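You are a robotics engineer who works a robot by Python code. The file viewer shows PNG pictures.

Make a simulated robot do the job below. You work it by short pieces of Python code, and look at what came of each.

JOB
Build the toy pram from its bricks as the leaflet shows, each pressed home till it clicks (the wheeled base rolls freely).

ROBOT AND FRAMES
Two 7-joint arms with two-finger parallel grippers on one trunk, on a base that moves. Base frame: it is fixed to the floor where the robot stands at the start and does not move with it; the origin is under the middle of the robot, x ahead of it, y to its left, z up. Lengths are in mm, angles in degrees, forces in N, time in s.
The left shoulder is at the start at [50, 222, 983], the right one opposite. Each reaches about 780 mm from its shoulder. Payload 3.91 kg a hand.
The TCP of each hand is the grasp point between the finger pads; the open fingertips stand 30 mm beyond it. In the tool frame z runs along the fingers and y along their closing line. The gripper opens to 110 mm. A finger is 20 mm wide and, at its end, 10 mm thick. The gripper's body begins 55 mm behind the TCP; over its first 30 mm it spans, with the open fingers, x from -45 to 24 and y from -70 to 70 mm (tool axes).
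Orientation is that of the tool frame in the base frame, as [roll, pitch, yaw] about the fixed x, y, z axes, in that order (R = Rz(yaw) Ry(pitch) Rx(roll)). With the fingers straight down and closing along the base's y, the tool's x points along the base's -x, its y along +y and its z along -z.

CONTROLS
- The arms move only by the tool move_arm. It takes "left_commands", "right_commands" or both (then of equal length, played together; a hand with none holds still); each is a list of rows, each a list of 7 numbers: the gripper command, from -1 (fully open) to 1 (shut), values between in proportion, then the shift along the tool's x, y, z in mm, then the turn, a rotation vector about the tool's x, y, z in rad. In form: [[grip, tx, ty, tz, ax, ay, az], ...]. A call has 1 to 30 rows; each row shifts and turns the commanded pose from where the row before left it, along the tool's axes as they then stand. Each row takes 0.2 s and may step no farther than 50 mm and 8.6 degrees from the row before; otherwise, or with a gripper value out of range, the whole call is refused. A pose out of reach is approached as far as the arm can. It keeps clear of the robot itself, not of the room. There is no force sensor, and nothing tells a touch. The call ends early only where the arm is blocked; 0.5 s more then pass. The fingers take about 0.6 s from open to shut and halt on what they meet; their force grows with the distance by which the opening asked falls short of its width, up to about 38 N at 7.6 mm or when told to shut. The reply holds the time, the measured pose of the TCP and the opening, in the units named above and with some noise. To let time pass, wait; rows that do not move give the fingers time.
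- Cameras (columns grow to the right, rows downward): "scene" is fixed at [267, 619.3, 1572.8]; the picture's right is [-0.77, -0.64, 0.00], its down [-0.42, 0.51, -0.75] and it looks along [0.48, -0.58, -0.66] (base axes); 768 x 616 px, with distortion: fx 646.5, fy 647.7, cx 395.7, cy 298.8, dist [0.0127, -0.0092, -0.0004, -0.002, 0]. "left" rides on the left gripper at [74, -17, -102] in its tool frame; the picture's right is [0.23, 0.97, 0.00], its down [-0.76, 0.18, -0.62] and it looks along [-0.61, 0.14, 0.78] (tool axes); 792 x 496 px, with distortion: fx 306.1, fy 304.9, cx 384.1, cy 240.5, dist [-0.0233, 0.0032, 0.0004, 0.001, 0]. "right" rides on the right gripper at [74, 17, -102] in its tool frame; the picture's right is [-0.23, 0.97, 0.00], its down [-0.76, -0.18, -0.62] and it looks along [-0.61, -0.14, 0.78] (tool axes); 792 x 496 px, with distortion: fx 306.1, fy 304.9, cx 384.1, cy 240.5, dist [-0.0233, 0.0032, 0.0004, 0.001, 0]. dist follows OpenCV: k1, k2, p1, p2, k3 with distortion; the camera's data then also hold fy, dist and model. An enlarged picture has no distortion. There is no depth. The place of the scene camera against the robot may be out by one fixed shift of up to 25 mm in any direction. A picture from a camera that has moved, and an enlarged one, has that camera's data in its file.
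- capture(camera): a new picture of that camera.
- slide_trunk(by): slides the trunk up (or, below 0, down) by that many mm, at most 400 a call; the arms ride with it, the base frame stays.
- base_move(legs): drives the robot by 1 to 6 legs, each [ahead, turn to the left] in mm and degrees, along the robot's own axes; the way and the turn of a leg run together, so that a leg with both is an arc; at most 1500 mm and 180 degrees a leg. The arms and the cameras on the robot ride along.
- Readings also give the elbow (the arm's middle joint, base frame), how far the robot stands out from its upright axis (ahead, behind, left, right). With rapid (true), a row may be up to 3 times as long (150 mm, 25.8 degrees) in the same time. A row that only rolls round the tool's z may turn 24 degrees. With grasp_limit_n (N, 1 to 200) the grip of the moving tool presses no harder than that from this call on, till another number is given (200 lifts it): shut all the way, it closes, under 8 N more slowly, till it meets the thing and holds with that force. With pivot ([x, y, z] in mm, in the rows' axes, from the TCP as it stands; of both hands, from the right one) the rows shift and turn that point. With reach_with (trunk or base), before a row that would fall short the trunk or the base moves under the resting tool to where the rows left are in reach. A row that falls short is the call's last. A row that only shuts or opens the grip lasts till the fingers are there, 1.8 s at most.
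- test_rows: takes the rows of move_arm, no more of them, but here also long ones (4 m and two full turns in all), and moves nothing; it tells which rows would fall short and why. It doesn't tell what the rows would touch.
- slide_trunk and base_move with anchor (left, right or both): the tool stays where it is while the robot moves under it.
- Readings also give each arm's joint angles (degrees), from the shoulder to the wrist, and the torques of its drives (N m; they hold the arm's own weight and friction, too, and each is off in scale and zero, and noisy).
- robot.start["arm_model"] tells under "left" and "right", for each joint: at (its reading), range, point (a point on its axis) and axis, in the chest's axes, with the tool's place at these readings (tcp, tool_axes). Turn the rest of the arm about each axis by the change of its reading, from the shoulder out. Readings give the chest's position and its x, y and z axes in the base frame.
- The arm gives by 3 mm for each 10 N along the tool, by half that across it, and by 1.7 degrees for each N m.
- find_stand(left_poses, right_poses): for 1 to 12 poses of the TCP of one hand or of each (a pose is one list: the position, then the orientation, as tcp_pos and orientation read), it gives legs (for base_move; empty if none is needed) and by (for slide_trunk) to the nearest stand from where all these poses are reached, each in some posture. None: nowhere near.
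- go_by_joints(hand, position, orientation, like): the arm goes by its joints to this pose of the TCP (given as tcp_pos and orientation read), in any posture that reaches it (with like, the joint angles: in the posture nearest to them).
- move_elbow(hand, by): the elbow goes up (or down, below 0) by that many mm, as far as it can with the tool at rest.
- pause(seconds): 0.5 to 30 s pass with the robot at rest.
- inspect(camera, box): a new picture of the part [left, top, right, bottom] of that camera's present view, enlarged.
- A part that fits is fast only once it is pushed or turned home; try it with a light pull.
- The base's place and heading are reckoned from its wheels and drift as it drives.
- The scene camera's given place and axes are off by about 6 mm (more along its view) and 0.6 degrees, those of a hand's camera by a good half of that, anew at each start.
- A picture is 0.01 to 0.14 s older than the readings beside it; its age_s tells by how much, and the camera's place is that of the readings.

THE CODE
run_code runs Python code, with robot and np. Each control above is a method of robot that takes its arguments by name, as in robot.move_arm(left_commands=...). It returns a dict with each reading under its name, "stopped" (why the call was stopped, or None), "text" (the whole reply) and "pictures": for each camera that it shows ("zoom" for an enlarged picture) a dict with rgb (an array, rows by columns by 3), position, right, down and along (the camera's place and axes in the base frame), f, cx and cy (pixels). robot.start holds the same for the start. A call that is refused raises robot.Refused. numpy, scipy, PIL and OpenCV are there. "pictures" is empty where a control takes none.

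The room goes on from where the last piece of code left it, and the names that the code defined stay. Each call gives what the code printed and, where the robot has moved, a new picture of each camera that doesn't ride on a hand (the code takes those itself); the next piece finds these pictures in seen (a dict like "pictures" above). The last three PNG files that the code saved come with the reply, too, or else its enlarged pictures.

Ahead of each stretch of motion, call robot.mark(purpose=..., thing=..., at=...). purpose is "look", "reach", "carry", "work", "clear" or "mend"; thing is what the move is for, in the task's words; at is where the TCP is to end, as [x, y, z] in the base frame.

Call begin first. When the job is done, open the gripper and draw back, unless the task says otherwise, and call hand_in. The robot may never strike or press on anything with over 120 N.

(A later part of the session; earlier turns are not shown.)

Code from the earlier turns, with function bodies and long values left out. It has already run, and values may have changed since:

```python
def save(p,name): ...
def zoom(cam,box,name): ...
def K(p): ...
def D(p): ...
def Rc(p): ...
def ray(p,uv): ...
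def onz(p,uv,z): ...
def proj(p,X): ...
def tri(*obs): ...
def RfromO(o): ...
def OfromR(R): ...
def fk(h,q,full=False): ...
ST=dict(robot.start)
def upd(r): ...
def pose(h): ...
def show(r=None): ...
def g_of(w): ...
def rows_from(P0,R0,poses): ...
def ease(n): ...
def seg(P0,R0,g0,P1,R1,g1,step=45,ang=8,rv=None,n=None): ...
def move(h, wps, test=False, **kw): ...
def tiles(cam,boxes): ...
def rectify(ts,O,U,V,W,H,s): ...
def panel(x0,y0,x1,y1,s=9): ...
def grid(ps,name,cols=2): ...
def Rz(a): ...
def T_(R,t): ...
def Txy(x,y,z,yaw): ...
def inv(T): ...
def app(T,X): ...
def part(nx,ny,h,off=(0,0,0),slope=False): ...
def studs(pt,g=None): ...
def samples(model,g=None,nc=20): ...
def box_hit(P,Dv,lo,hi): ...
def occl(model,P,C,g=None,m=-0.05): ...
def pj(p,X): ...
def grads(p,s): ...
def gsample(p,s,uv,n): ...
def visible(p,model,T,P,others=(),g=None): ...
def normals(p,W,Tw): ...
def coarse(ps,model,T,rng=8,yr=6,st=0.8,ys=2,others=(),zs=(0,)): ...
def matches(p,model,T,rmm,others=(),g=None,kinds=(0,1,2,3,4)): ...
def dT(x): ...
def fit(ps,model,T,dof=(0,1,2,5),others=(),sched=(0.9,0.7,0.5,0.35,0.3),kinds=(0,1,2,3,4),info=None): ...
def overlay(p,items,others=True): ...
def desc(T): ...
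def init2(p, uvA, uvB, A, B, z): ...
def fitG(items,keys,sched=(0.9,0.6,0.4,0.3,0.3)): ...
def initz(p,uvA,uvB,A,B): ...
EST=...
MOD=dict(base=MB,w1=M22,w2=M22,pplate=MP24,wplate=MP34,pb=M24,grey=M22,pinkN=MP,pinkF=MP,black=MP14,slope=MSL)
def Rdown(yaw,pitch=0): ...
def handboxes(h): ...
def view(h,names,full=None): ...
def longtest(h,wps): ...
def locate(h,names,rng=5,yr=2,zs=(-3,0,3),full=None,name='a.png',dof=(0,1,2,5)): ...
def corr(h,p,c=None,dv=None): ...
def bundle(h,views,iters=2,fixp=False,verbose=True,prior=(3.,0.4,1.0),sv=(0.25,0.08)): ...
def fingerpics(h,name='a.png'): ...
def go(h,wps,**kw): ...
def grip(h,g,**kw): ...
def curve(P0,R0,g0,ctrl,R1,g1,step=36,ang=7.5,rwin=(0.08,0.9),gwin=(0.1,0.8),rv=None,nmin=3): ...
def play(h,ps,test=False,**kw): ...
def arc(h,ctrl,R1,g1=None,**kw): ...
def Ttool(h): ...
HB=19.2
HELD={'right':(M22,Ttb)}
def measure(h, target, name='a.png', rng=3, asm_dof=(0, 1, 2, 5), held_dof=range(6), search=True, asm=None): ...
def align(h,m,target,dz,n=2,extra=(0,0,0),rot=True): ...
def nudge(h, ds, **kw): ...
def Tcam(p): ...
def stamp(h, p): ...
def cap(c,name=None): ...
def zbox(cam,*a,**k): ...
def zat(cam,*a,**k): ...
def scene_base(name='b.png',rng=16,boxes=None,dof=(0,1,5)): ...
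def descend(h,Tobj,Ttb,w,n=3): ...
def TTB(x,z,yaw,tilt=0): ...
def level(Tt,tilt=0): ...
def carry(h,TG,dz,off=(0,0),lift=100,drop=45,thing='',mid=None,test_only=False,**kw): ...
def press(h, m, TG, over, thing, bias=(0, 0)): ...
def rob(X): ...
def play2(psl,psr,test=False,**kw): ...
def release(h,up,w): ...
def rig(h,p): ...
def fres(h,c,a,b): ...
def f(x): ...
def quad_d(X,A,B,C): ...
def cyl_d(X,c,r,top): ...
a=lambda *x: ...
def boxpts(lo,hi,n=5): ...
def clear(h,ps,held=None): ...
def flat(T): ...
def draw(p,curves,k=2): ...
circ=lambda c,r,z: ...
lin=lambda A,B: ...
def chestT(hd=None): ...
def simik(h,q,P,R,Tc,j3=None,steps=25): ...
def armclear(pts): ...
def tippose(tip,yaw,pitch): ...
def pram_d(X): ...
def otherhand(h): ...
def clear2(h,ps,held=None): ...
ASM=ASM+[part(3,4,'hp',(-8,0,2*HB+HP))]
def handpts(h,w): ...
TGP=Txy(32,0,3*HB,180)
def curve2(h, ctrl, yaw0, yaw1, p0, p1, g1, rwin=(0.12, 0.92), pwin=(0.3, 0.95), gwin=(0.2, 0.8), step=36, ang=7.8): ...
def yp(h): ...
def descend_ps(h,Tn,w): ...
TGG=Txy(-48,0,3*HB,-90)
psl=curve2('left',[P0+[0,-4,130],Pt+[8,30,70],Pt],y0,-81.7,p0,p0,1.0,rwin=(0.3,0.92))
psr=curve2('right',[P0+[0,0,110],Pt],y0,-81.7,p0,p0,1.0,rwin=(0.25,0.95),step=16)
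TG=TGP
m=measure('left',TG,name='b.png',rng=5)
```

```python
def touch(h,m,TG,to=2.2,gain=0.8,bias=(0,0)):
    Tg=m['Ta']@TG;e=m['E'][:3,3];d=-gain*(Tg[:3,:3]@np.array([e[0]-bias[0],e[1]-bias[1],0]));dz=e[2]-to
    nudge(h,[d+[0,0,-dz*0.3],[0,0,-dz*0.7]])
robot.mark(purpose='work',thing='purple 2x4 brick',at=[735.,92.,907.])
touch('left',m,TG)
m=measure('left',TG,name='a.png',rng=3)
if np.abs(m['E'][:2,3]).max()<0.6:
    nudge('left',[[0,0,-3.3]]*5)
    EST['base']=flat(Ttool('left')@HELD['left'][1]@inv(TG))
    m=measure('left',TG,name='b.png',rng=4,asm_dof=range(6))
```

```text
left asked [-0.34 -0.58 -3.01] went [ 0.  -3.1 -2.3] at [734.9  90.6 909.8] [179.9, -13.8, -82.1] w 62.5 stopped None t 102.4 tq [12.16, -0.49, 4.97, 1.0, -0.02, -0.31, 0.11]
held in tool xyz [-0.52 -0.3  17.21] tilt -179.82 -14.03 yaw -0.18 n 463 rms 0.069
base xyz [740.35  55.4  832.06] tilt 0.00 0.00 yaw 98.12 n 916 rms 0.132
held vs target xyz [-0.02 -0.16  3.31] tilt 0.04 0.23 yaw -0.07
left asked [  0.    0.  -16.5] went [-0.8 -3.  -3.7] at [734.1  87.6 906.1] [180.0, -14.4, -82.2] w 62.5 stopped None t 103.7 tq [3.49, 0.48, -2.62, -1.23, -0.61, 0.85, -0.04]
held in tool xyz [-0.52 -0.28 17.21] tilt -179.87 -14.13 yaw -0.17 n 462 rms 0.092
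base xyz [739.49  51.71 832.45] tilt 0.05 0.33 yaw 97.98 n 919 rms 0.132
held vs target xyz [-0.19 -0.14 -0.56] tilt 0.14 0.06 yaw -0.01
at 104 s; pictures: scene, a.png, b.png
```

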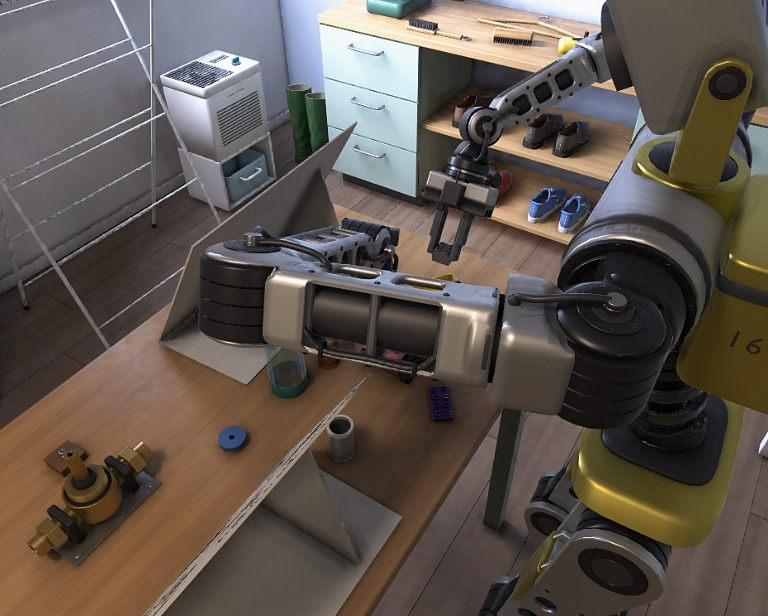

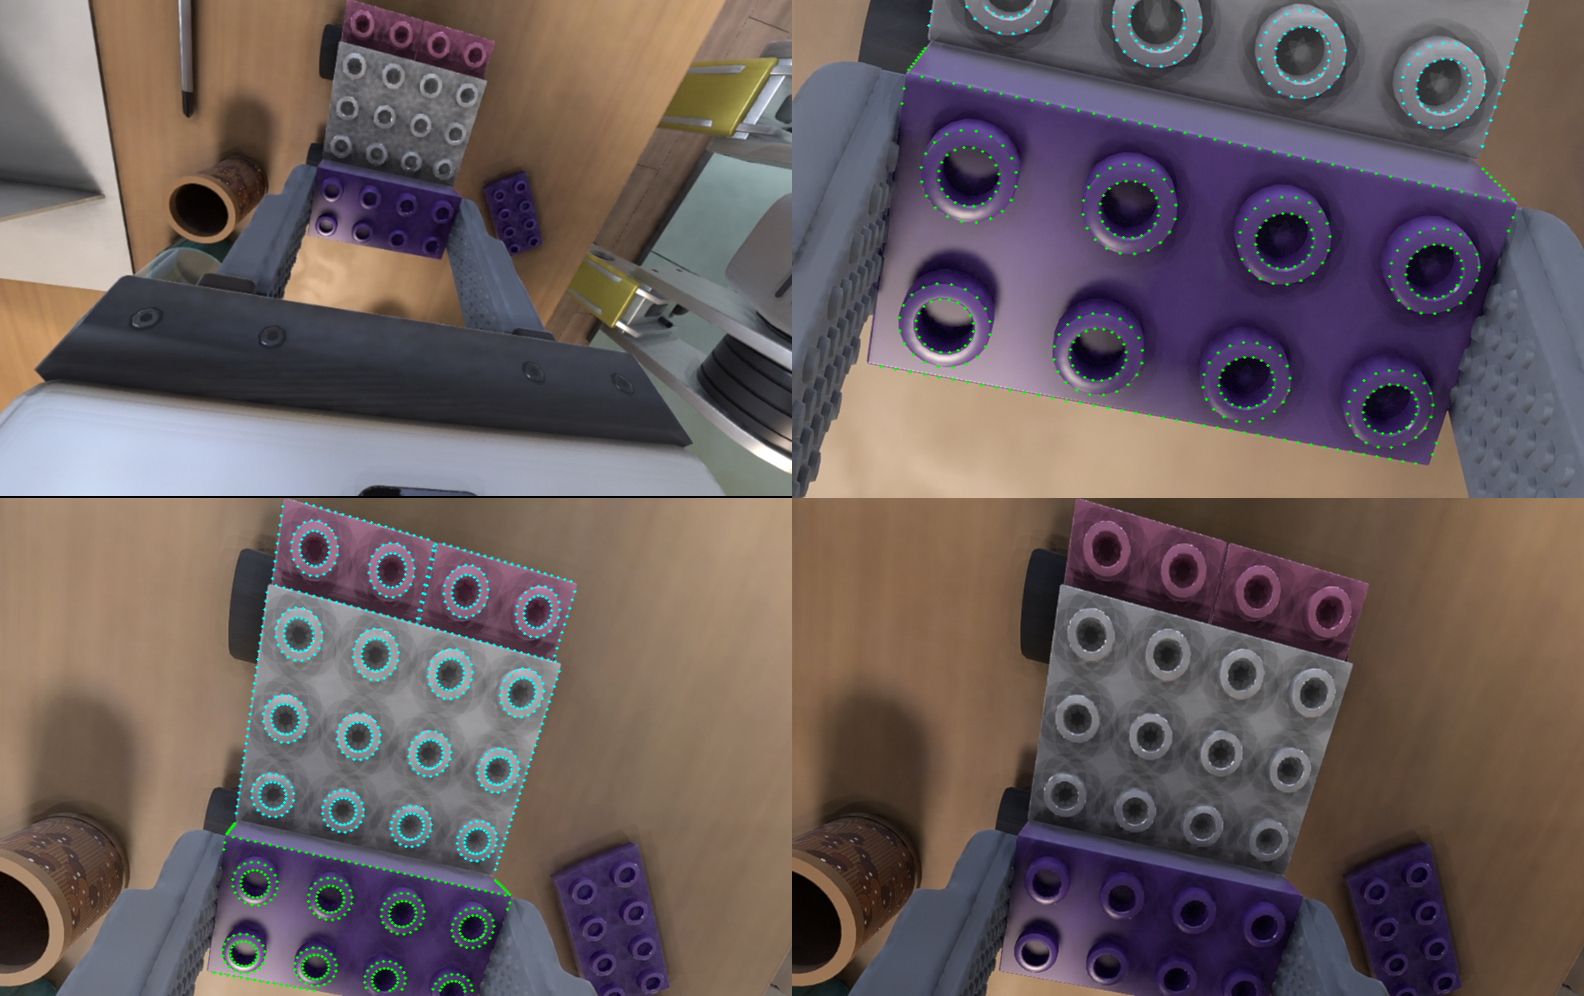

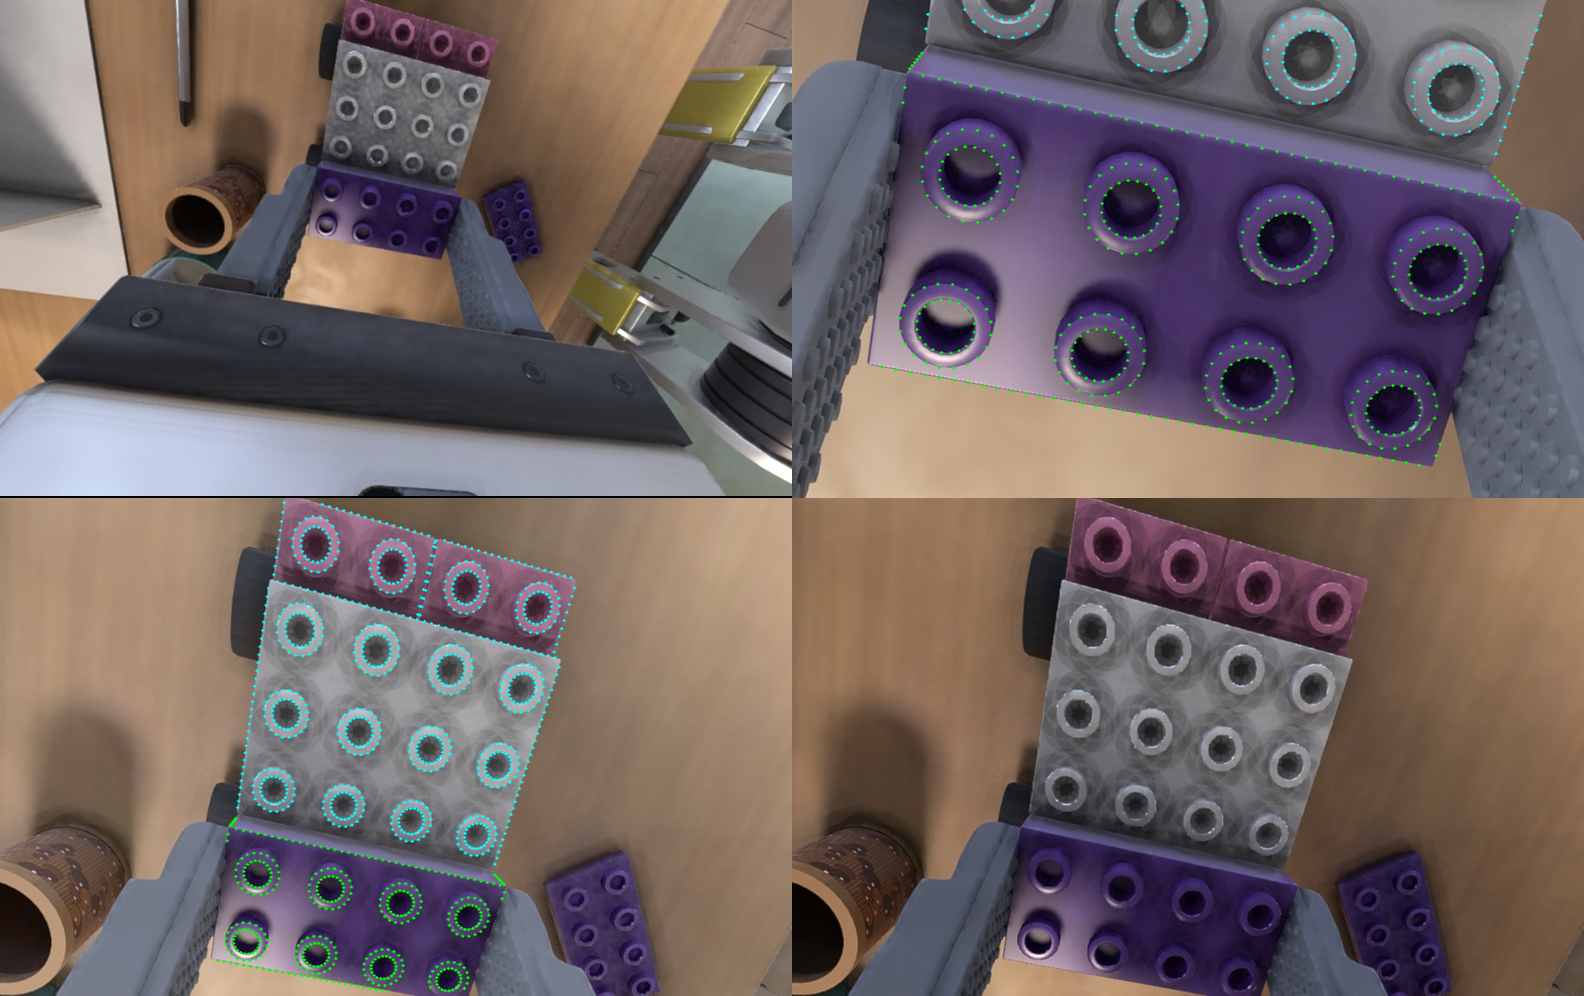

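```python
ASM=ASM+[part(2,4,'hb',(32,0,3*HB))];MOD['base']=ASM
EST['base']=flat(EST['base'])@Txy(2,0,0,0)
TG=TGG;Tr=EST['base']@Txy(-5,0,15,0)@TG@inv(HELD['right'][1]);P0=pose('right')[0];Pt=Tr[:3,3]
psr=arc('right',[Pt+[3,-25,14],Pt],Tr[:3,:3],step=28)
Pl,Rl=pose('left');psl=[(Pl+[0,0,4.2],Rl,1.0),(Pl+[0,0,8.4],Rl,1.0)]
clear2('right',psr,HELD['right']+(32,))
Tf=EST['base']@Txy(0,0,-6,0)@TG@inv(HELD['right'][1])
t=play2(psl,psr+[(Tf[:3,3],Tf[:3,:3],1.0)],test=True);print(t)
if 'every' in t[0]:
    robot.mark(purpose='carry',thing='dark grey 2x2 brick',at=[float(x) for x in Tf[:3,3]+[0,0,6]])
    play2(psl,psr);print(ST['left_joint torques'])
    m=measure('right',TG,rng=5)
    save(cap('left'),'left.png')
```

```text
clearance {'tray': 64, 'pram': 6}
to other hand 30
('every row is in reach', 7)
left [734.2, 88.1, 905.8] [180.0, -14.1, -82.2] w 62.5 q [90.7, 17.9, -117.8, 101.0, -92.4, 48.9, -9.5] elb [639.1, 373.1, 1222.7]
right [748.0, -8.3, 918.4] [-179.6, 32.0, -82.5] w 30.5 q [89.8, 46.9, -120.2, 112.7, -85.5, 32.8, 149.4] elb [693.8, -348.6, 1217.8]
t 105.4 base [355.6, 27.5, 9.8] chest [356.2, 23.3, 1229.2] stopped None
[8.53, 0.09, 2.48, 0.43, -0.02, 0.16, 0.02]
held in tool xyz [ 2.81  0.05 16.65] tilt 148.43 -0.72 yaw -90.67 n 244 rms 0.085
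base xyz [738.66  51.73 831.3 ] tilt 0.00 0.00 yaw 98.40 n 847 rms 0.146
held vs target xyz [ 0.64 -6.31 13.89] tilt 0.42 -0.09 yaw -0.16
at 105 s; pictures: scene, a.png, left.png
```

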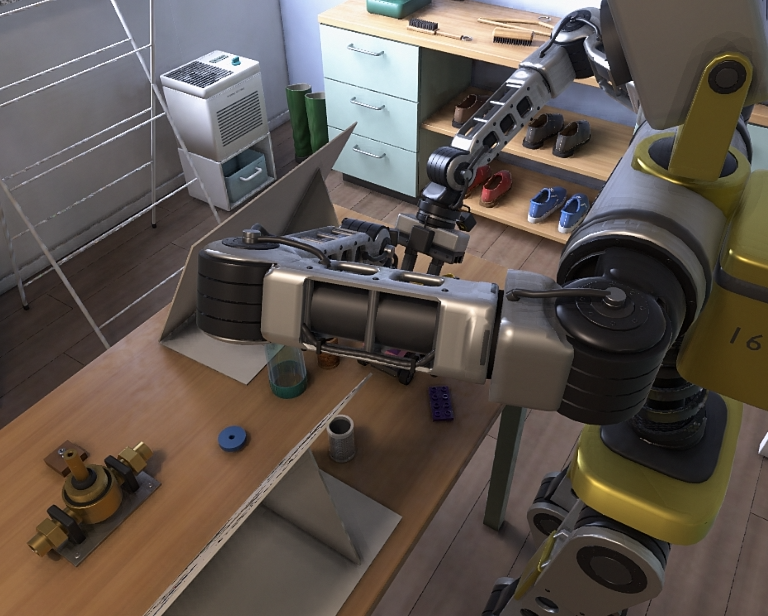

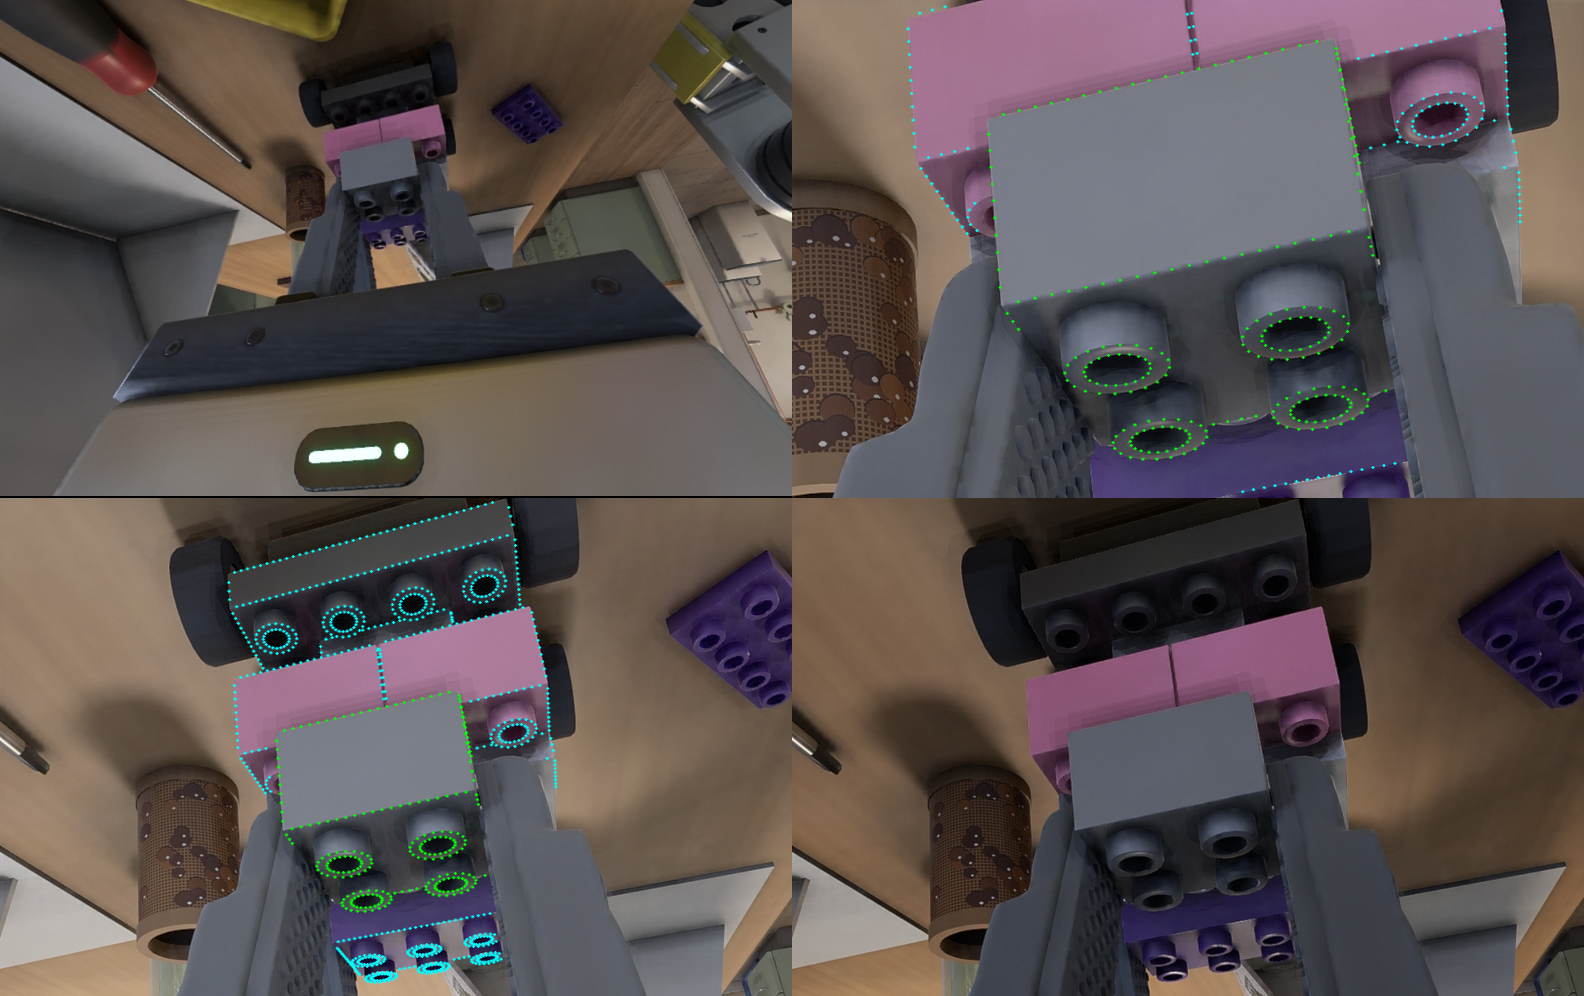

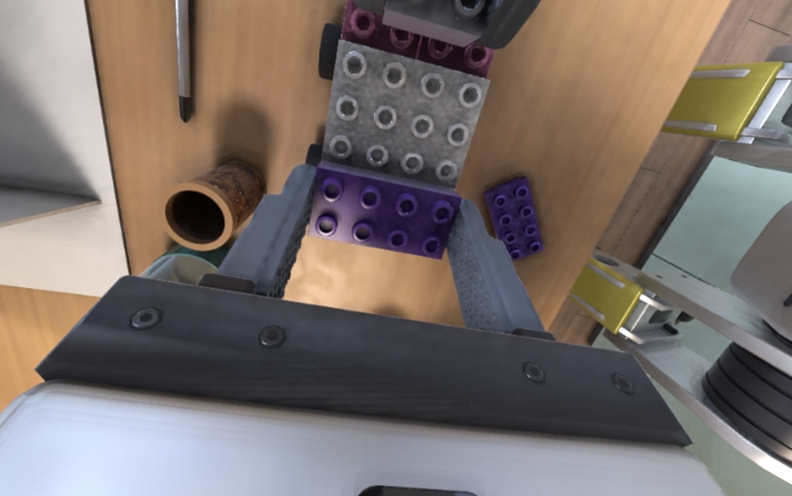

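```python
def measure_other(hc,h,target,E0,name='c.png',boxes=None):
    model=HELD[h][0];full=cap(hc);fc=corr(hc,full);bx=handboxes(hc)
    Ta=Ttool(hc)@LEFTHOLD[0];pa=zbox(hc,fc,ASM,Ta,mar=3);Th=Ta@target@E0;ph=zbox(hc,fc,model,Th,mar=10,kmax=4)
    off=Th@inv(HELD[h][1]);w=ST[h+'_grip_width']/2
    bx=bx+[(off,[-11.5,w-0.3,-60],[11.5,w+16,31]),(off,[-11.5,-w-16,-60],[11.5,-w+0.3,31])]
    pa['boxes']=ph['boxes']=bx;qs=[corr(hc,ph),corr(hc,pa)]
    Ta=fit(qs,ASM,Ta,dof=range(6),others=[(model,Th)]);LEFTHOLD[0]=inv(Ttool(hc))@Ta
    Th=coarse(qs[:1],model,Ta@target@E0,rng=2,st=0.4,yr=0,zs=(0,),others=[(ASM,Ta)]);i1={}
    Th=fit(qs[:1],model,Th,dof=(0,1,2,5),others=[(ASM,Ta)],info=i1);E=inv(Ta@target)@Th
    print('seen by',hc,desc(E),'n',i1['n'],'| base',desc(Ta));grid([overlay(qs[0],[(model,Th),(ASM,Ta)]),ph['rgb']],name);return E
LEFTHOLD=[HELD['left'][1]@inv(TGP)]
align('right',m,TG,6.0,extra=(0,-1.2,0))
m=measure('right',TG)
E2=measure_other('left','right',TG,m['E'])
```

```text
right at [748.3  -0.6 910.4] err [ 1.65  2.62 -0.16] rot err [-0.38  0.04 -0.26] w 30.5 t 106.0 q [88.9, 44.7, -120.5, 111.4, -87.1, 32.3, 151.4] elb [698.4, -341.8, 1215.3] chest z 1229.3
held in tool xyz [ 2.79  0.06 16.69] tilt 148.44 -0.63 yaw -90.60 n 244 rms 0.083
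base xyz [739.09  52.88 831.3 ] tilt 0.00 0.00 yaw 98.20 n 993 rms 0.156
held vs target xyz [1.59 0.01 5.78] tilt -0.37 0.06 yaw -0.17
seen by left xyz [ 1.65 -0.4   6.38] tilt -0.37 0.06 yaw -0.34 n 109 | base xyz [739.65  52.23 831.74] tilt -0.02 0.62 yaw 98.00
at 106 s; pictures: scene, a.png, c.png
```

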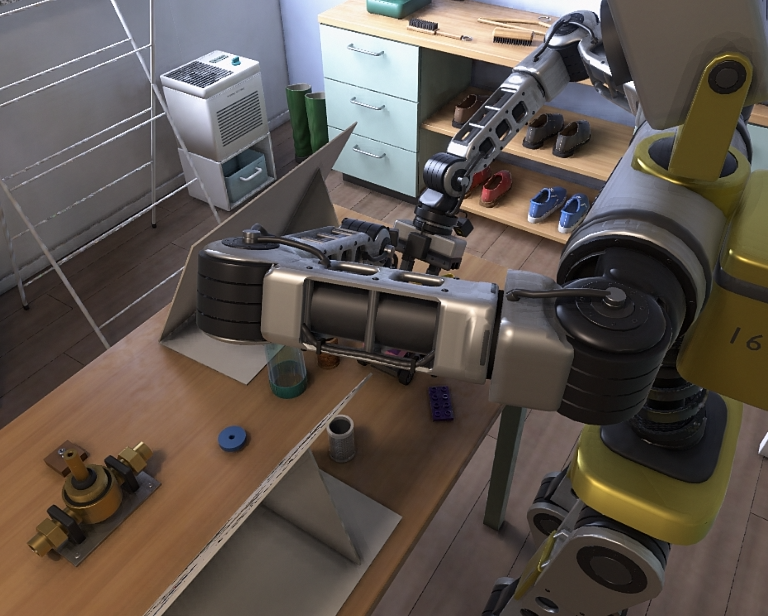

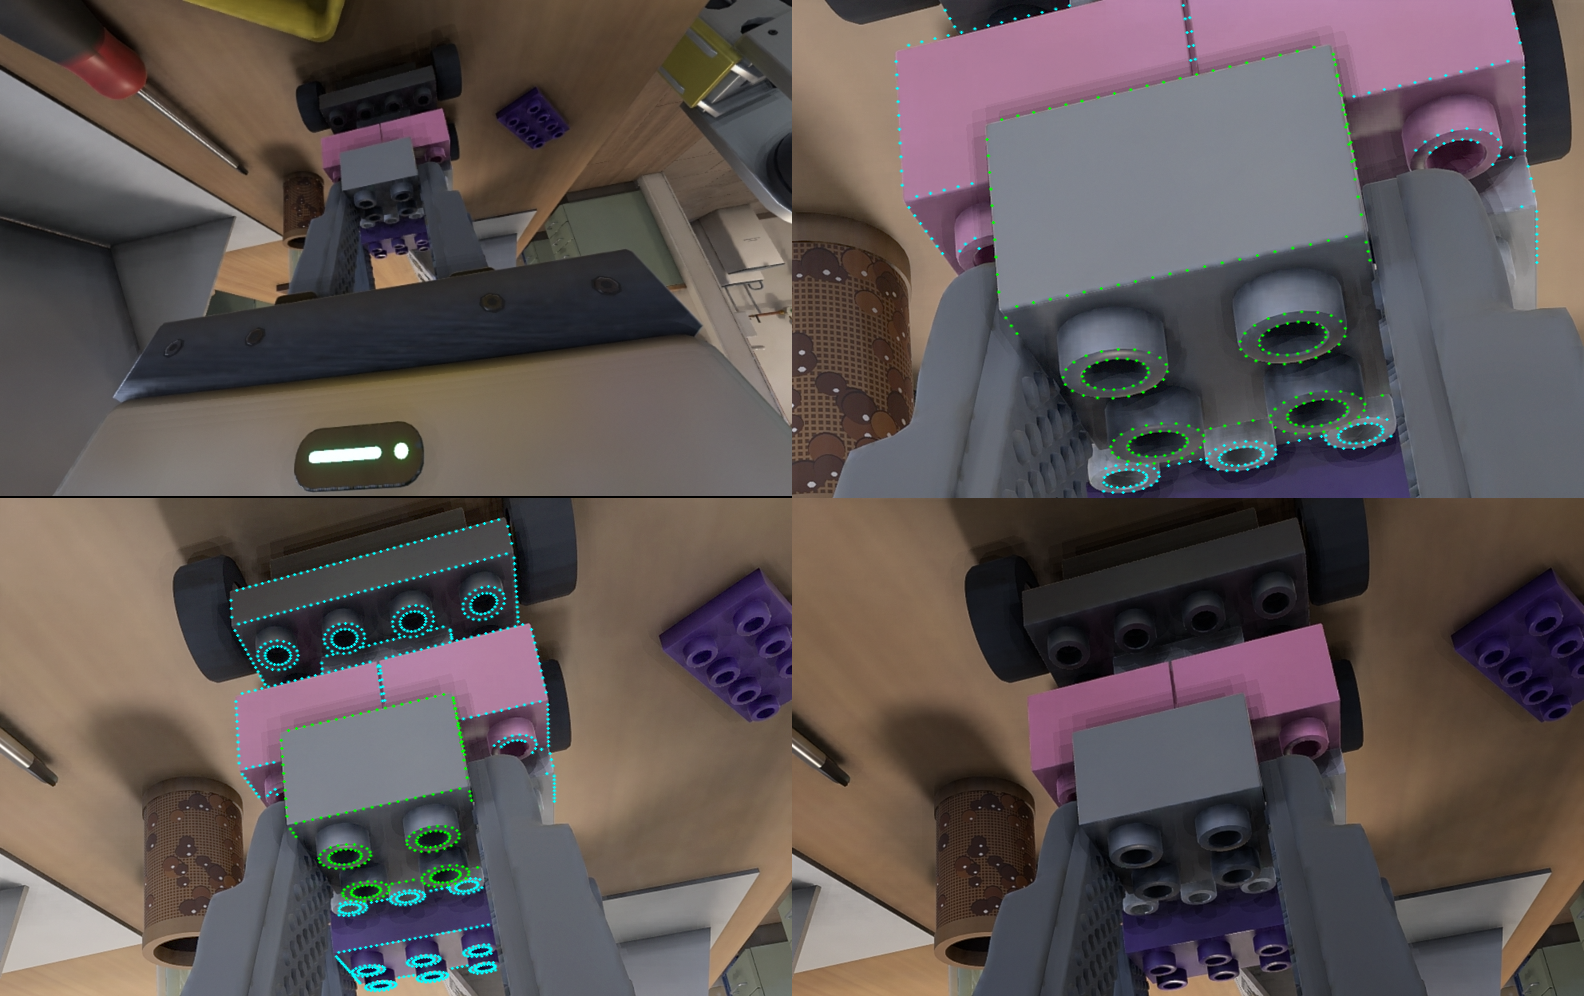

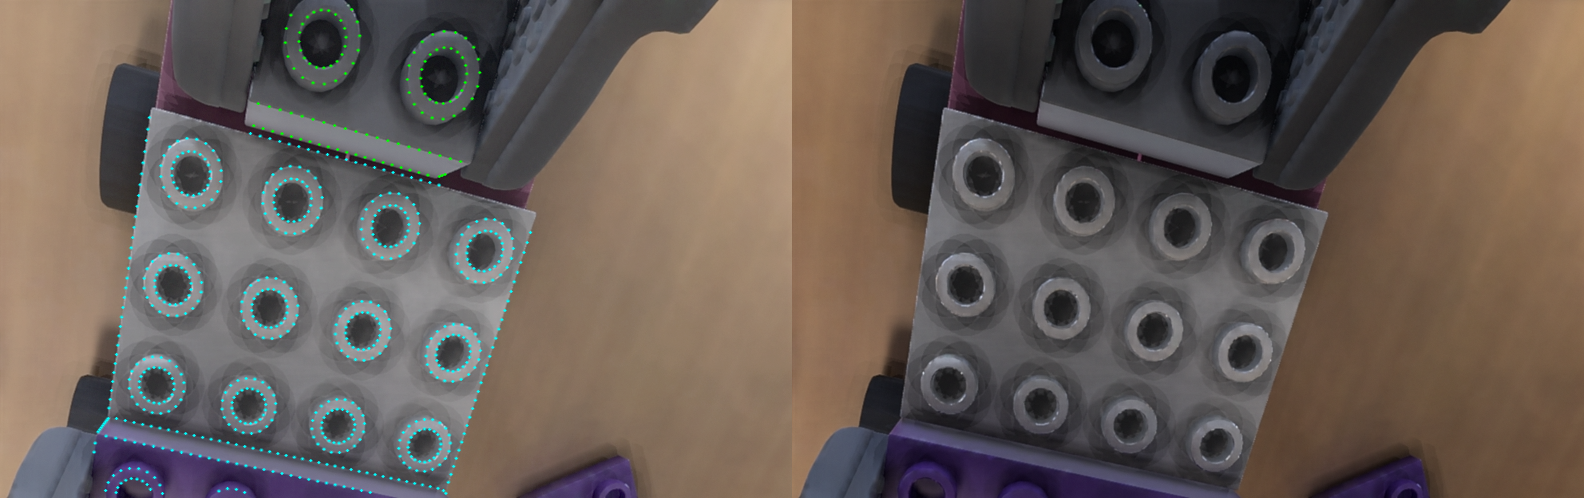

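```python
robot.mark(purpose='work',thing='dark grey 2x2 brick',at=[747.,0.,904.])
mm=dict(m);mm['E']=m['E'].copy();mm['E'][:3,3]=[1.62,-0.3,6.1]
touch('right',mm,TG,to=3.0,gain=0.85)
m=measure('right',TG);E2=measure_other('left','right',TG,m['E'])
```

```text
right asked [-1.4   0.06 -3.1 ] went [-1.1 -0.3 -1.1] at [747.2  -0.9 909.3] [-179.7, 31.3, -82.5] w 30.5 stopped None t 106.6 tq [9.03, 0.95, 4.02, 1.51, 0.12, -0.49, 0.17]
held in tool xyz [ 2.79  0.05 16.69] tilt 148.39 -0.64 yaw -90.59 n 244 rms 0.083
base xyz [738.36  52.42 831.97] tilt 0.00 0.00 yaw 98.41 n 966 rms 0.148
held vs target xyz [1.08 0.25 4.02] tilt -0.31 -0.02 yaw -0.23
seen by left xyz [ 1.21 -0.21  4.69] tilt -0.31 -0.02 yaw -0.34 n 94 | base xyz [739.57  52.27 831.74] tilt -0.06 0.58 yaw 97.98
at 107 s; pictures: scene, a.png, c.png
```

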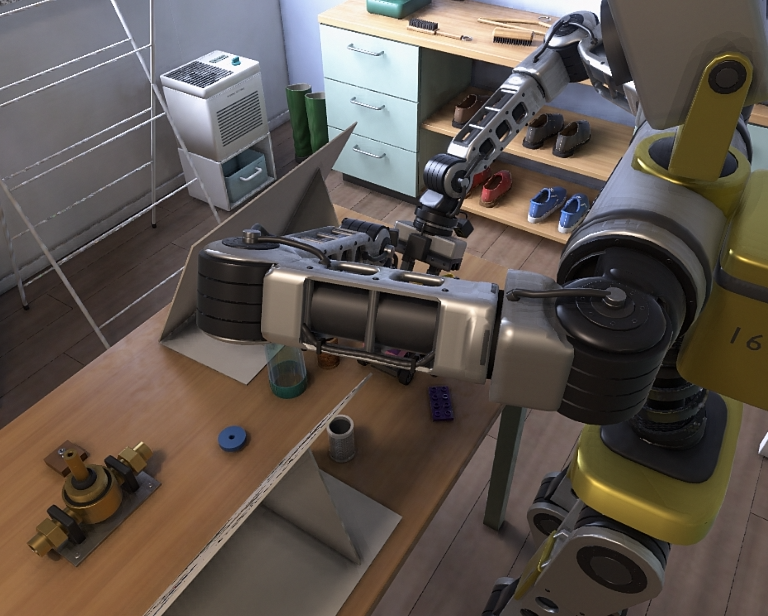

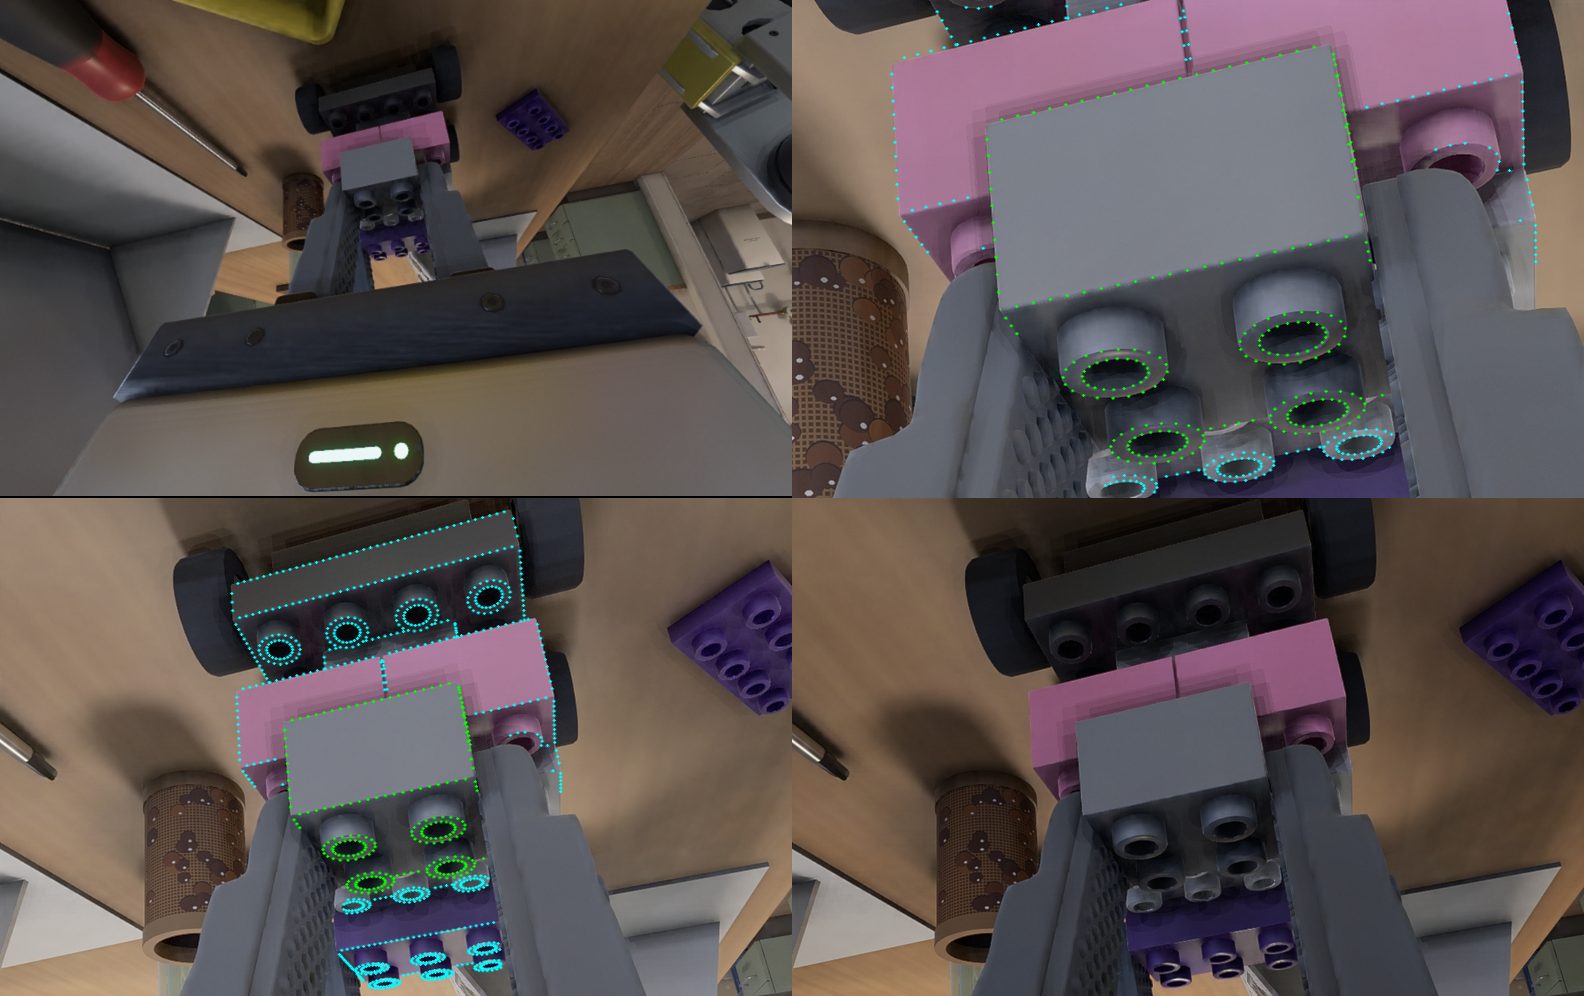

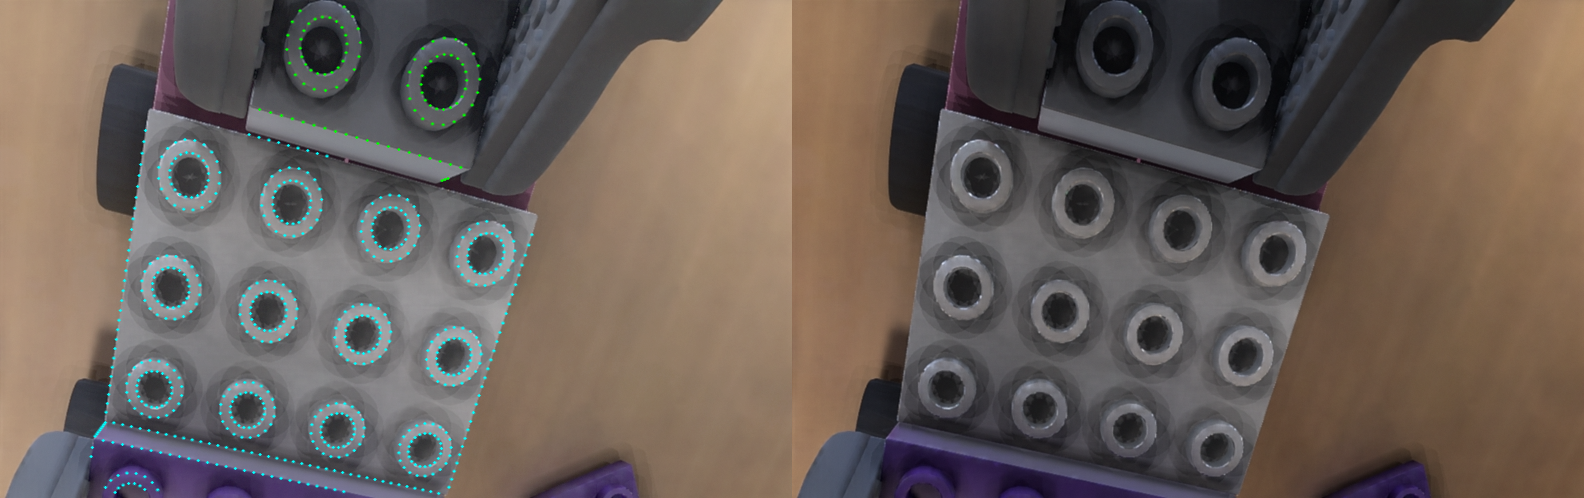

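```python
Tg=m['Ta']@TG;nudge('right',[Tg[:3,:3]@np.array([-1.2,0,0.2])])
m=measure('right',TG);E2=measure_other('left','right',TG,m['E'])
e=(m['E'][:3,3]+E2[:3,3])/2;print(e)
if np.abs(e[:2]).max()<0.6:
    u=m['Ta'][:3,0];tot=e[2]+5.0
    nudge('right',[np.array([0,0,-tot/3])+u*x for x in(0,0.4,0.6)])
    EST['base']=flat(m['Ta']);m=measure('right',TG,name='b.png');E2=measure_other('left','right',TG,m['E'])
    print(ST['left_joint torques'])
```

```text
right asked [-1.19 -0.18  0.2 ] went [-0.9 -0.7 -0.8] at [746.3  -1.6 908.5] [-179.7, 31.2, -82.5] w 30.5 stopped None t 107.2 tq [9.38, 1.41, 3.51, 1.55, 0.14, -0.21, 0.2]
held in tool xyz [ 2.8   0.06 16.68] tilt 148.41 -0.63 yaw -90.56 n 244 rms 0.080
base xyz [738.81  51.69 831.24] tilt 0.00 0.00 yaw 98.32 n 928 rms 0.163
held vs target xyz [-0.19  0.43  3.94] tilt -0.39 -0.01 yaw -0.17
seen by left xyz [-0.16 -0.09  4.38] tilt -0.39 -0.01 yaw -0.38 n 96 | base xyz [739.62  51.74 831.73] tilt -0.00 0.60 yaw 98.00
[-0.17  0.17  4.16]
right asked [-0.14  0.99 -9.16] went [ 0.7  0.2 -3.9] at [747.   -1.4 904.6] [-179.5, 31.6, -82.4] w 30.5 stopped None t 108.1 tq [5.83, 0.39, 0.03, 0.8, -0.21, 0.31, 0.13]
held in tool xyz [ 2.79  0.06 16.69] tilt 148.41 -0.61 yaw -90.57 n 244 rms 0.077
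base xyz [739.53  51.97 831.54] tilt 0.00 0.00 yaw 98.38 n 1023 rms 0.147
held vs target xyz [-0.22  0.48 -0.22] tilt 0.00 -0.20 yaw -0.24
seen by left xyz [-0.03  0.07  0.39] tilt 0.00 -0.20 yaw -0.21 n 96 | base xyz [739.96  52.93 831.72] tilt -0.05 0.63 yaw 97.98
[8.07, -0.53, 2.81, 0.97, 0.06, 0.03, 0.11]
at 108 s; pictures: scene, a.png, b.png, c.png
```

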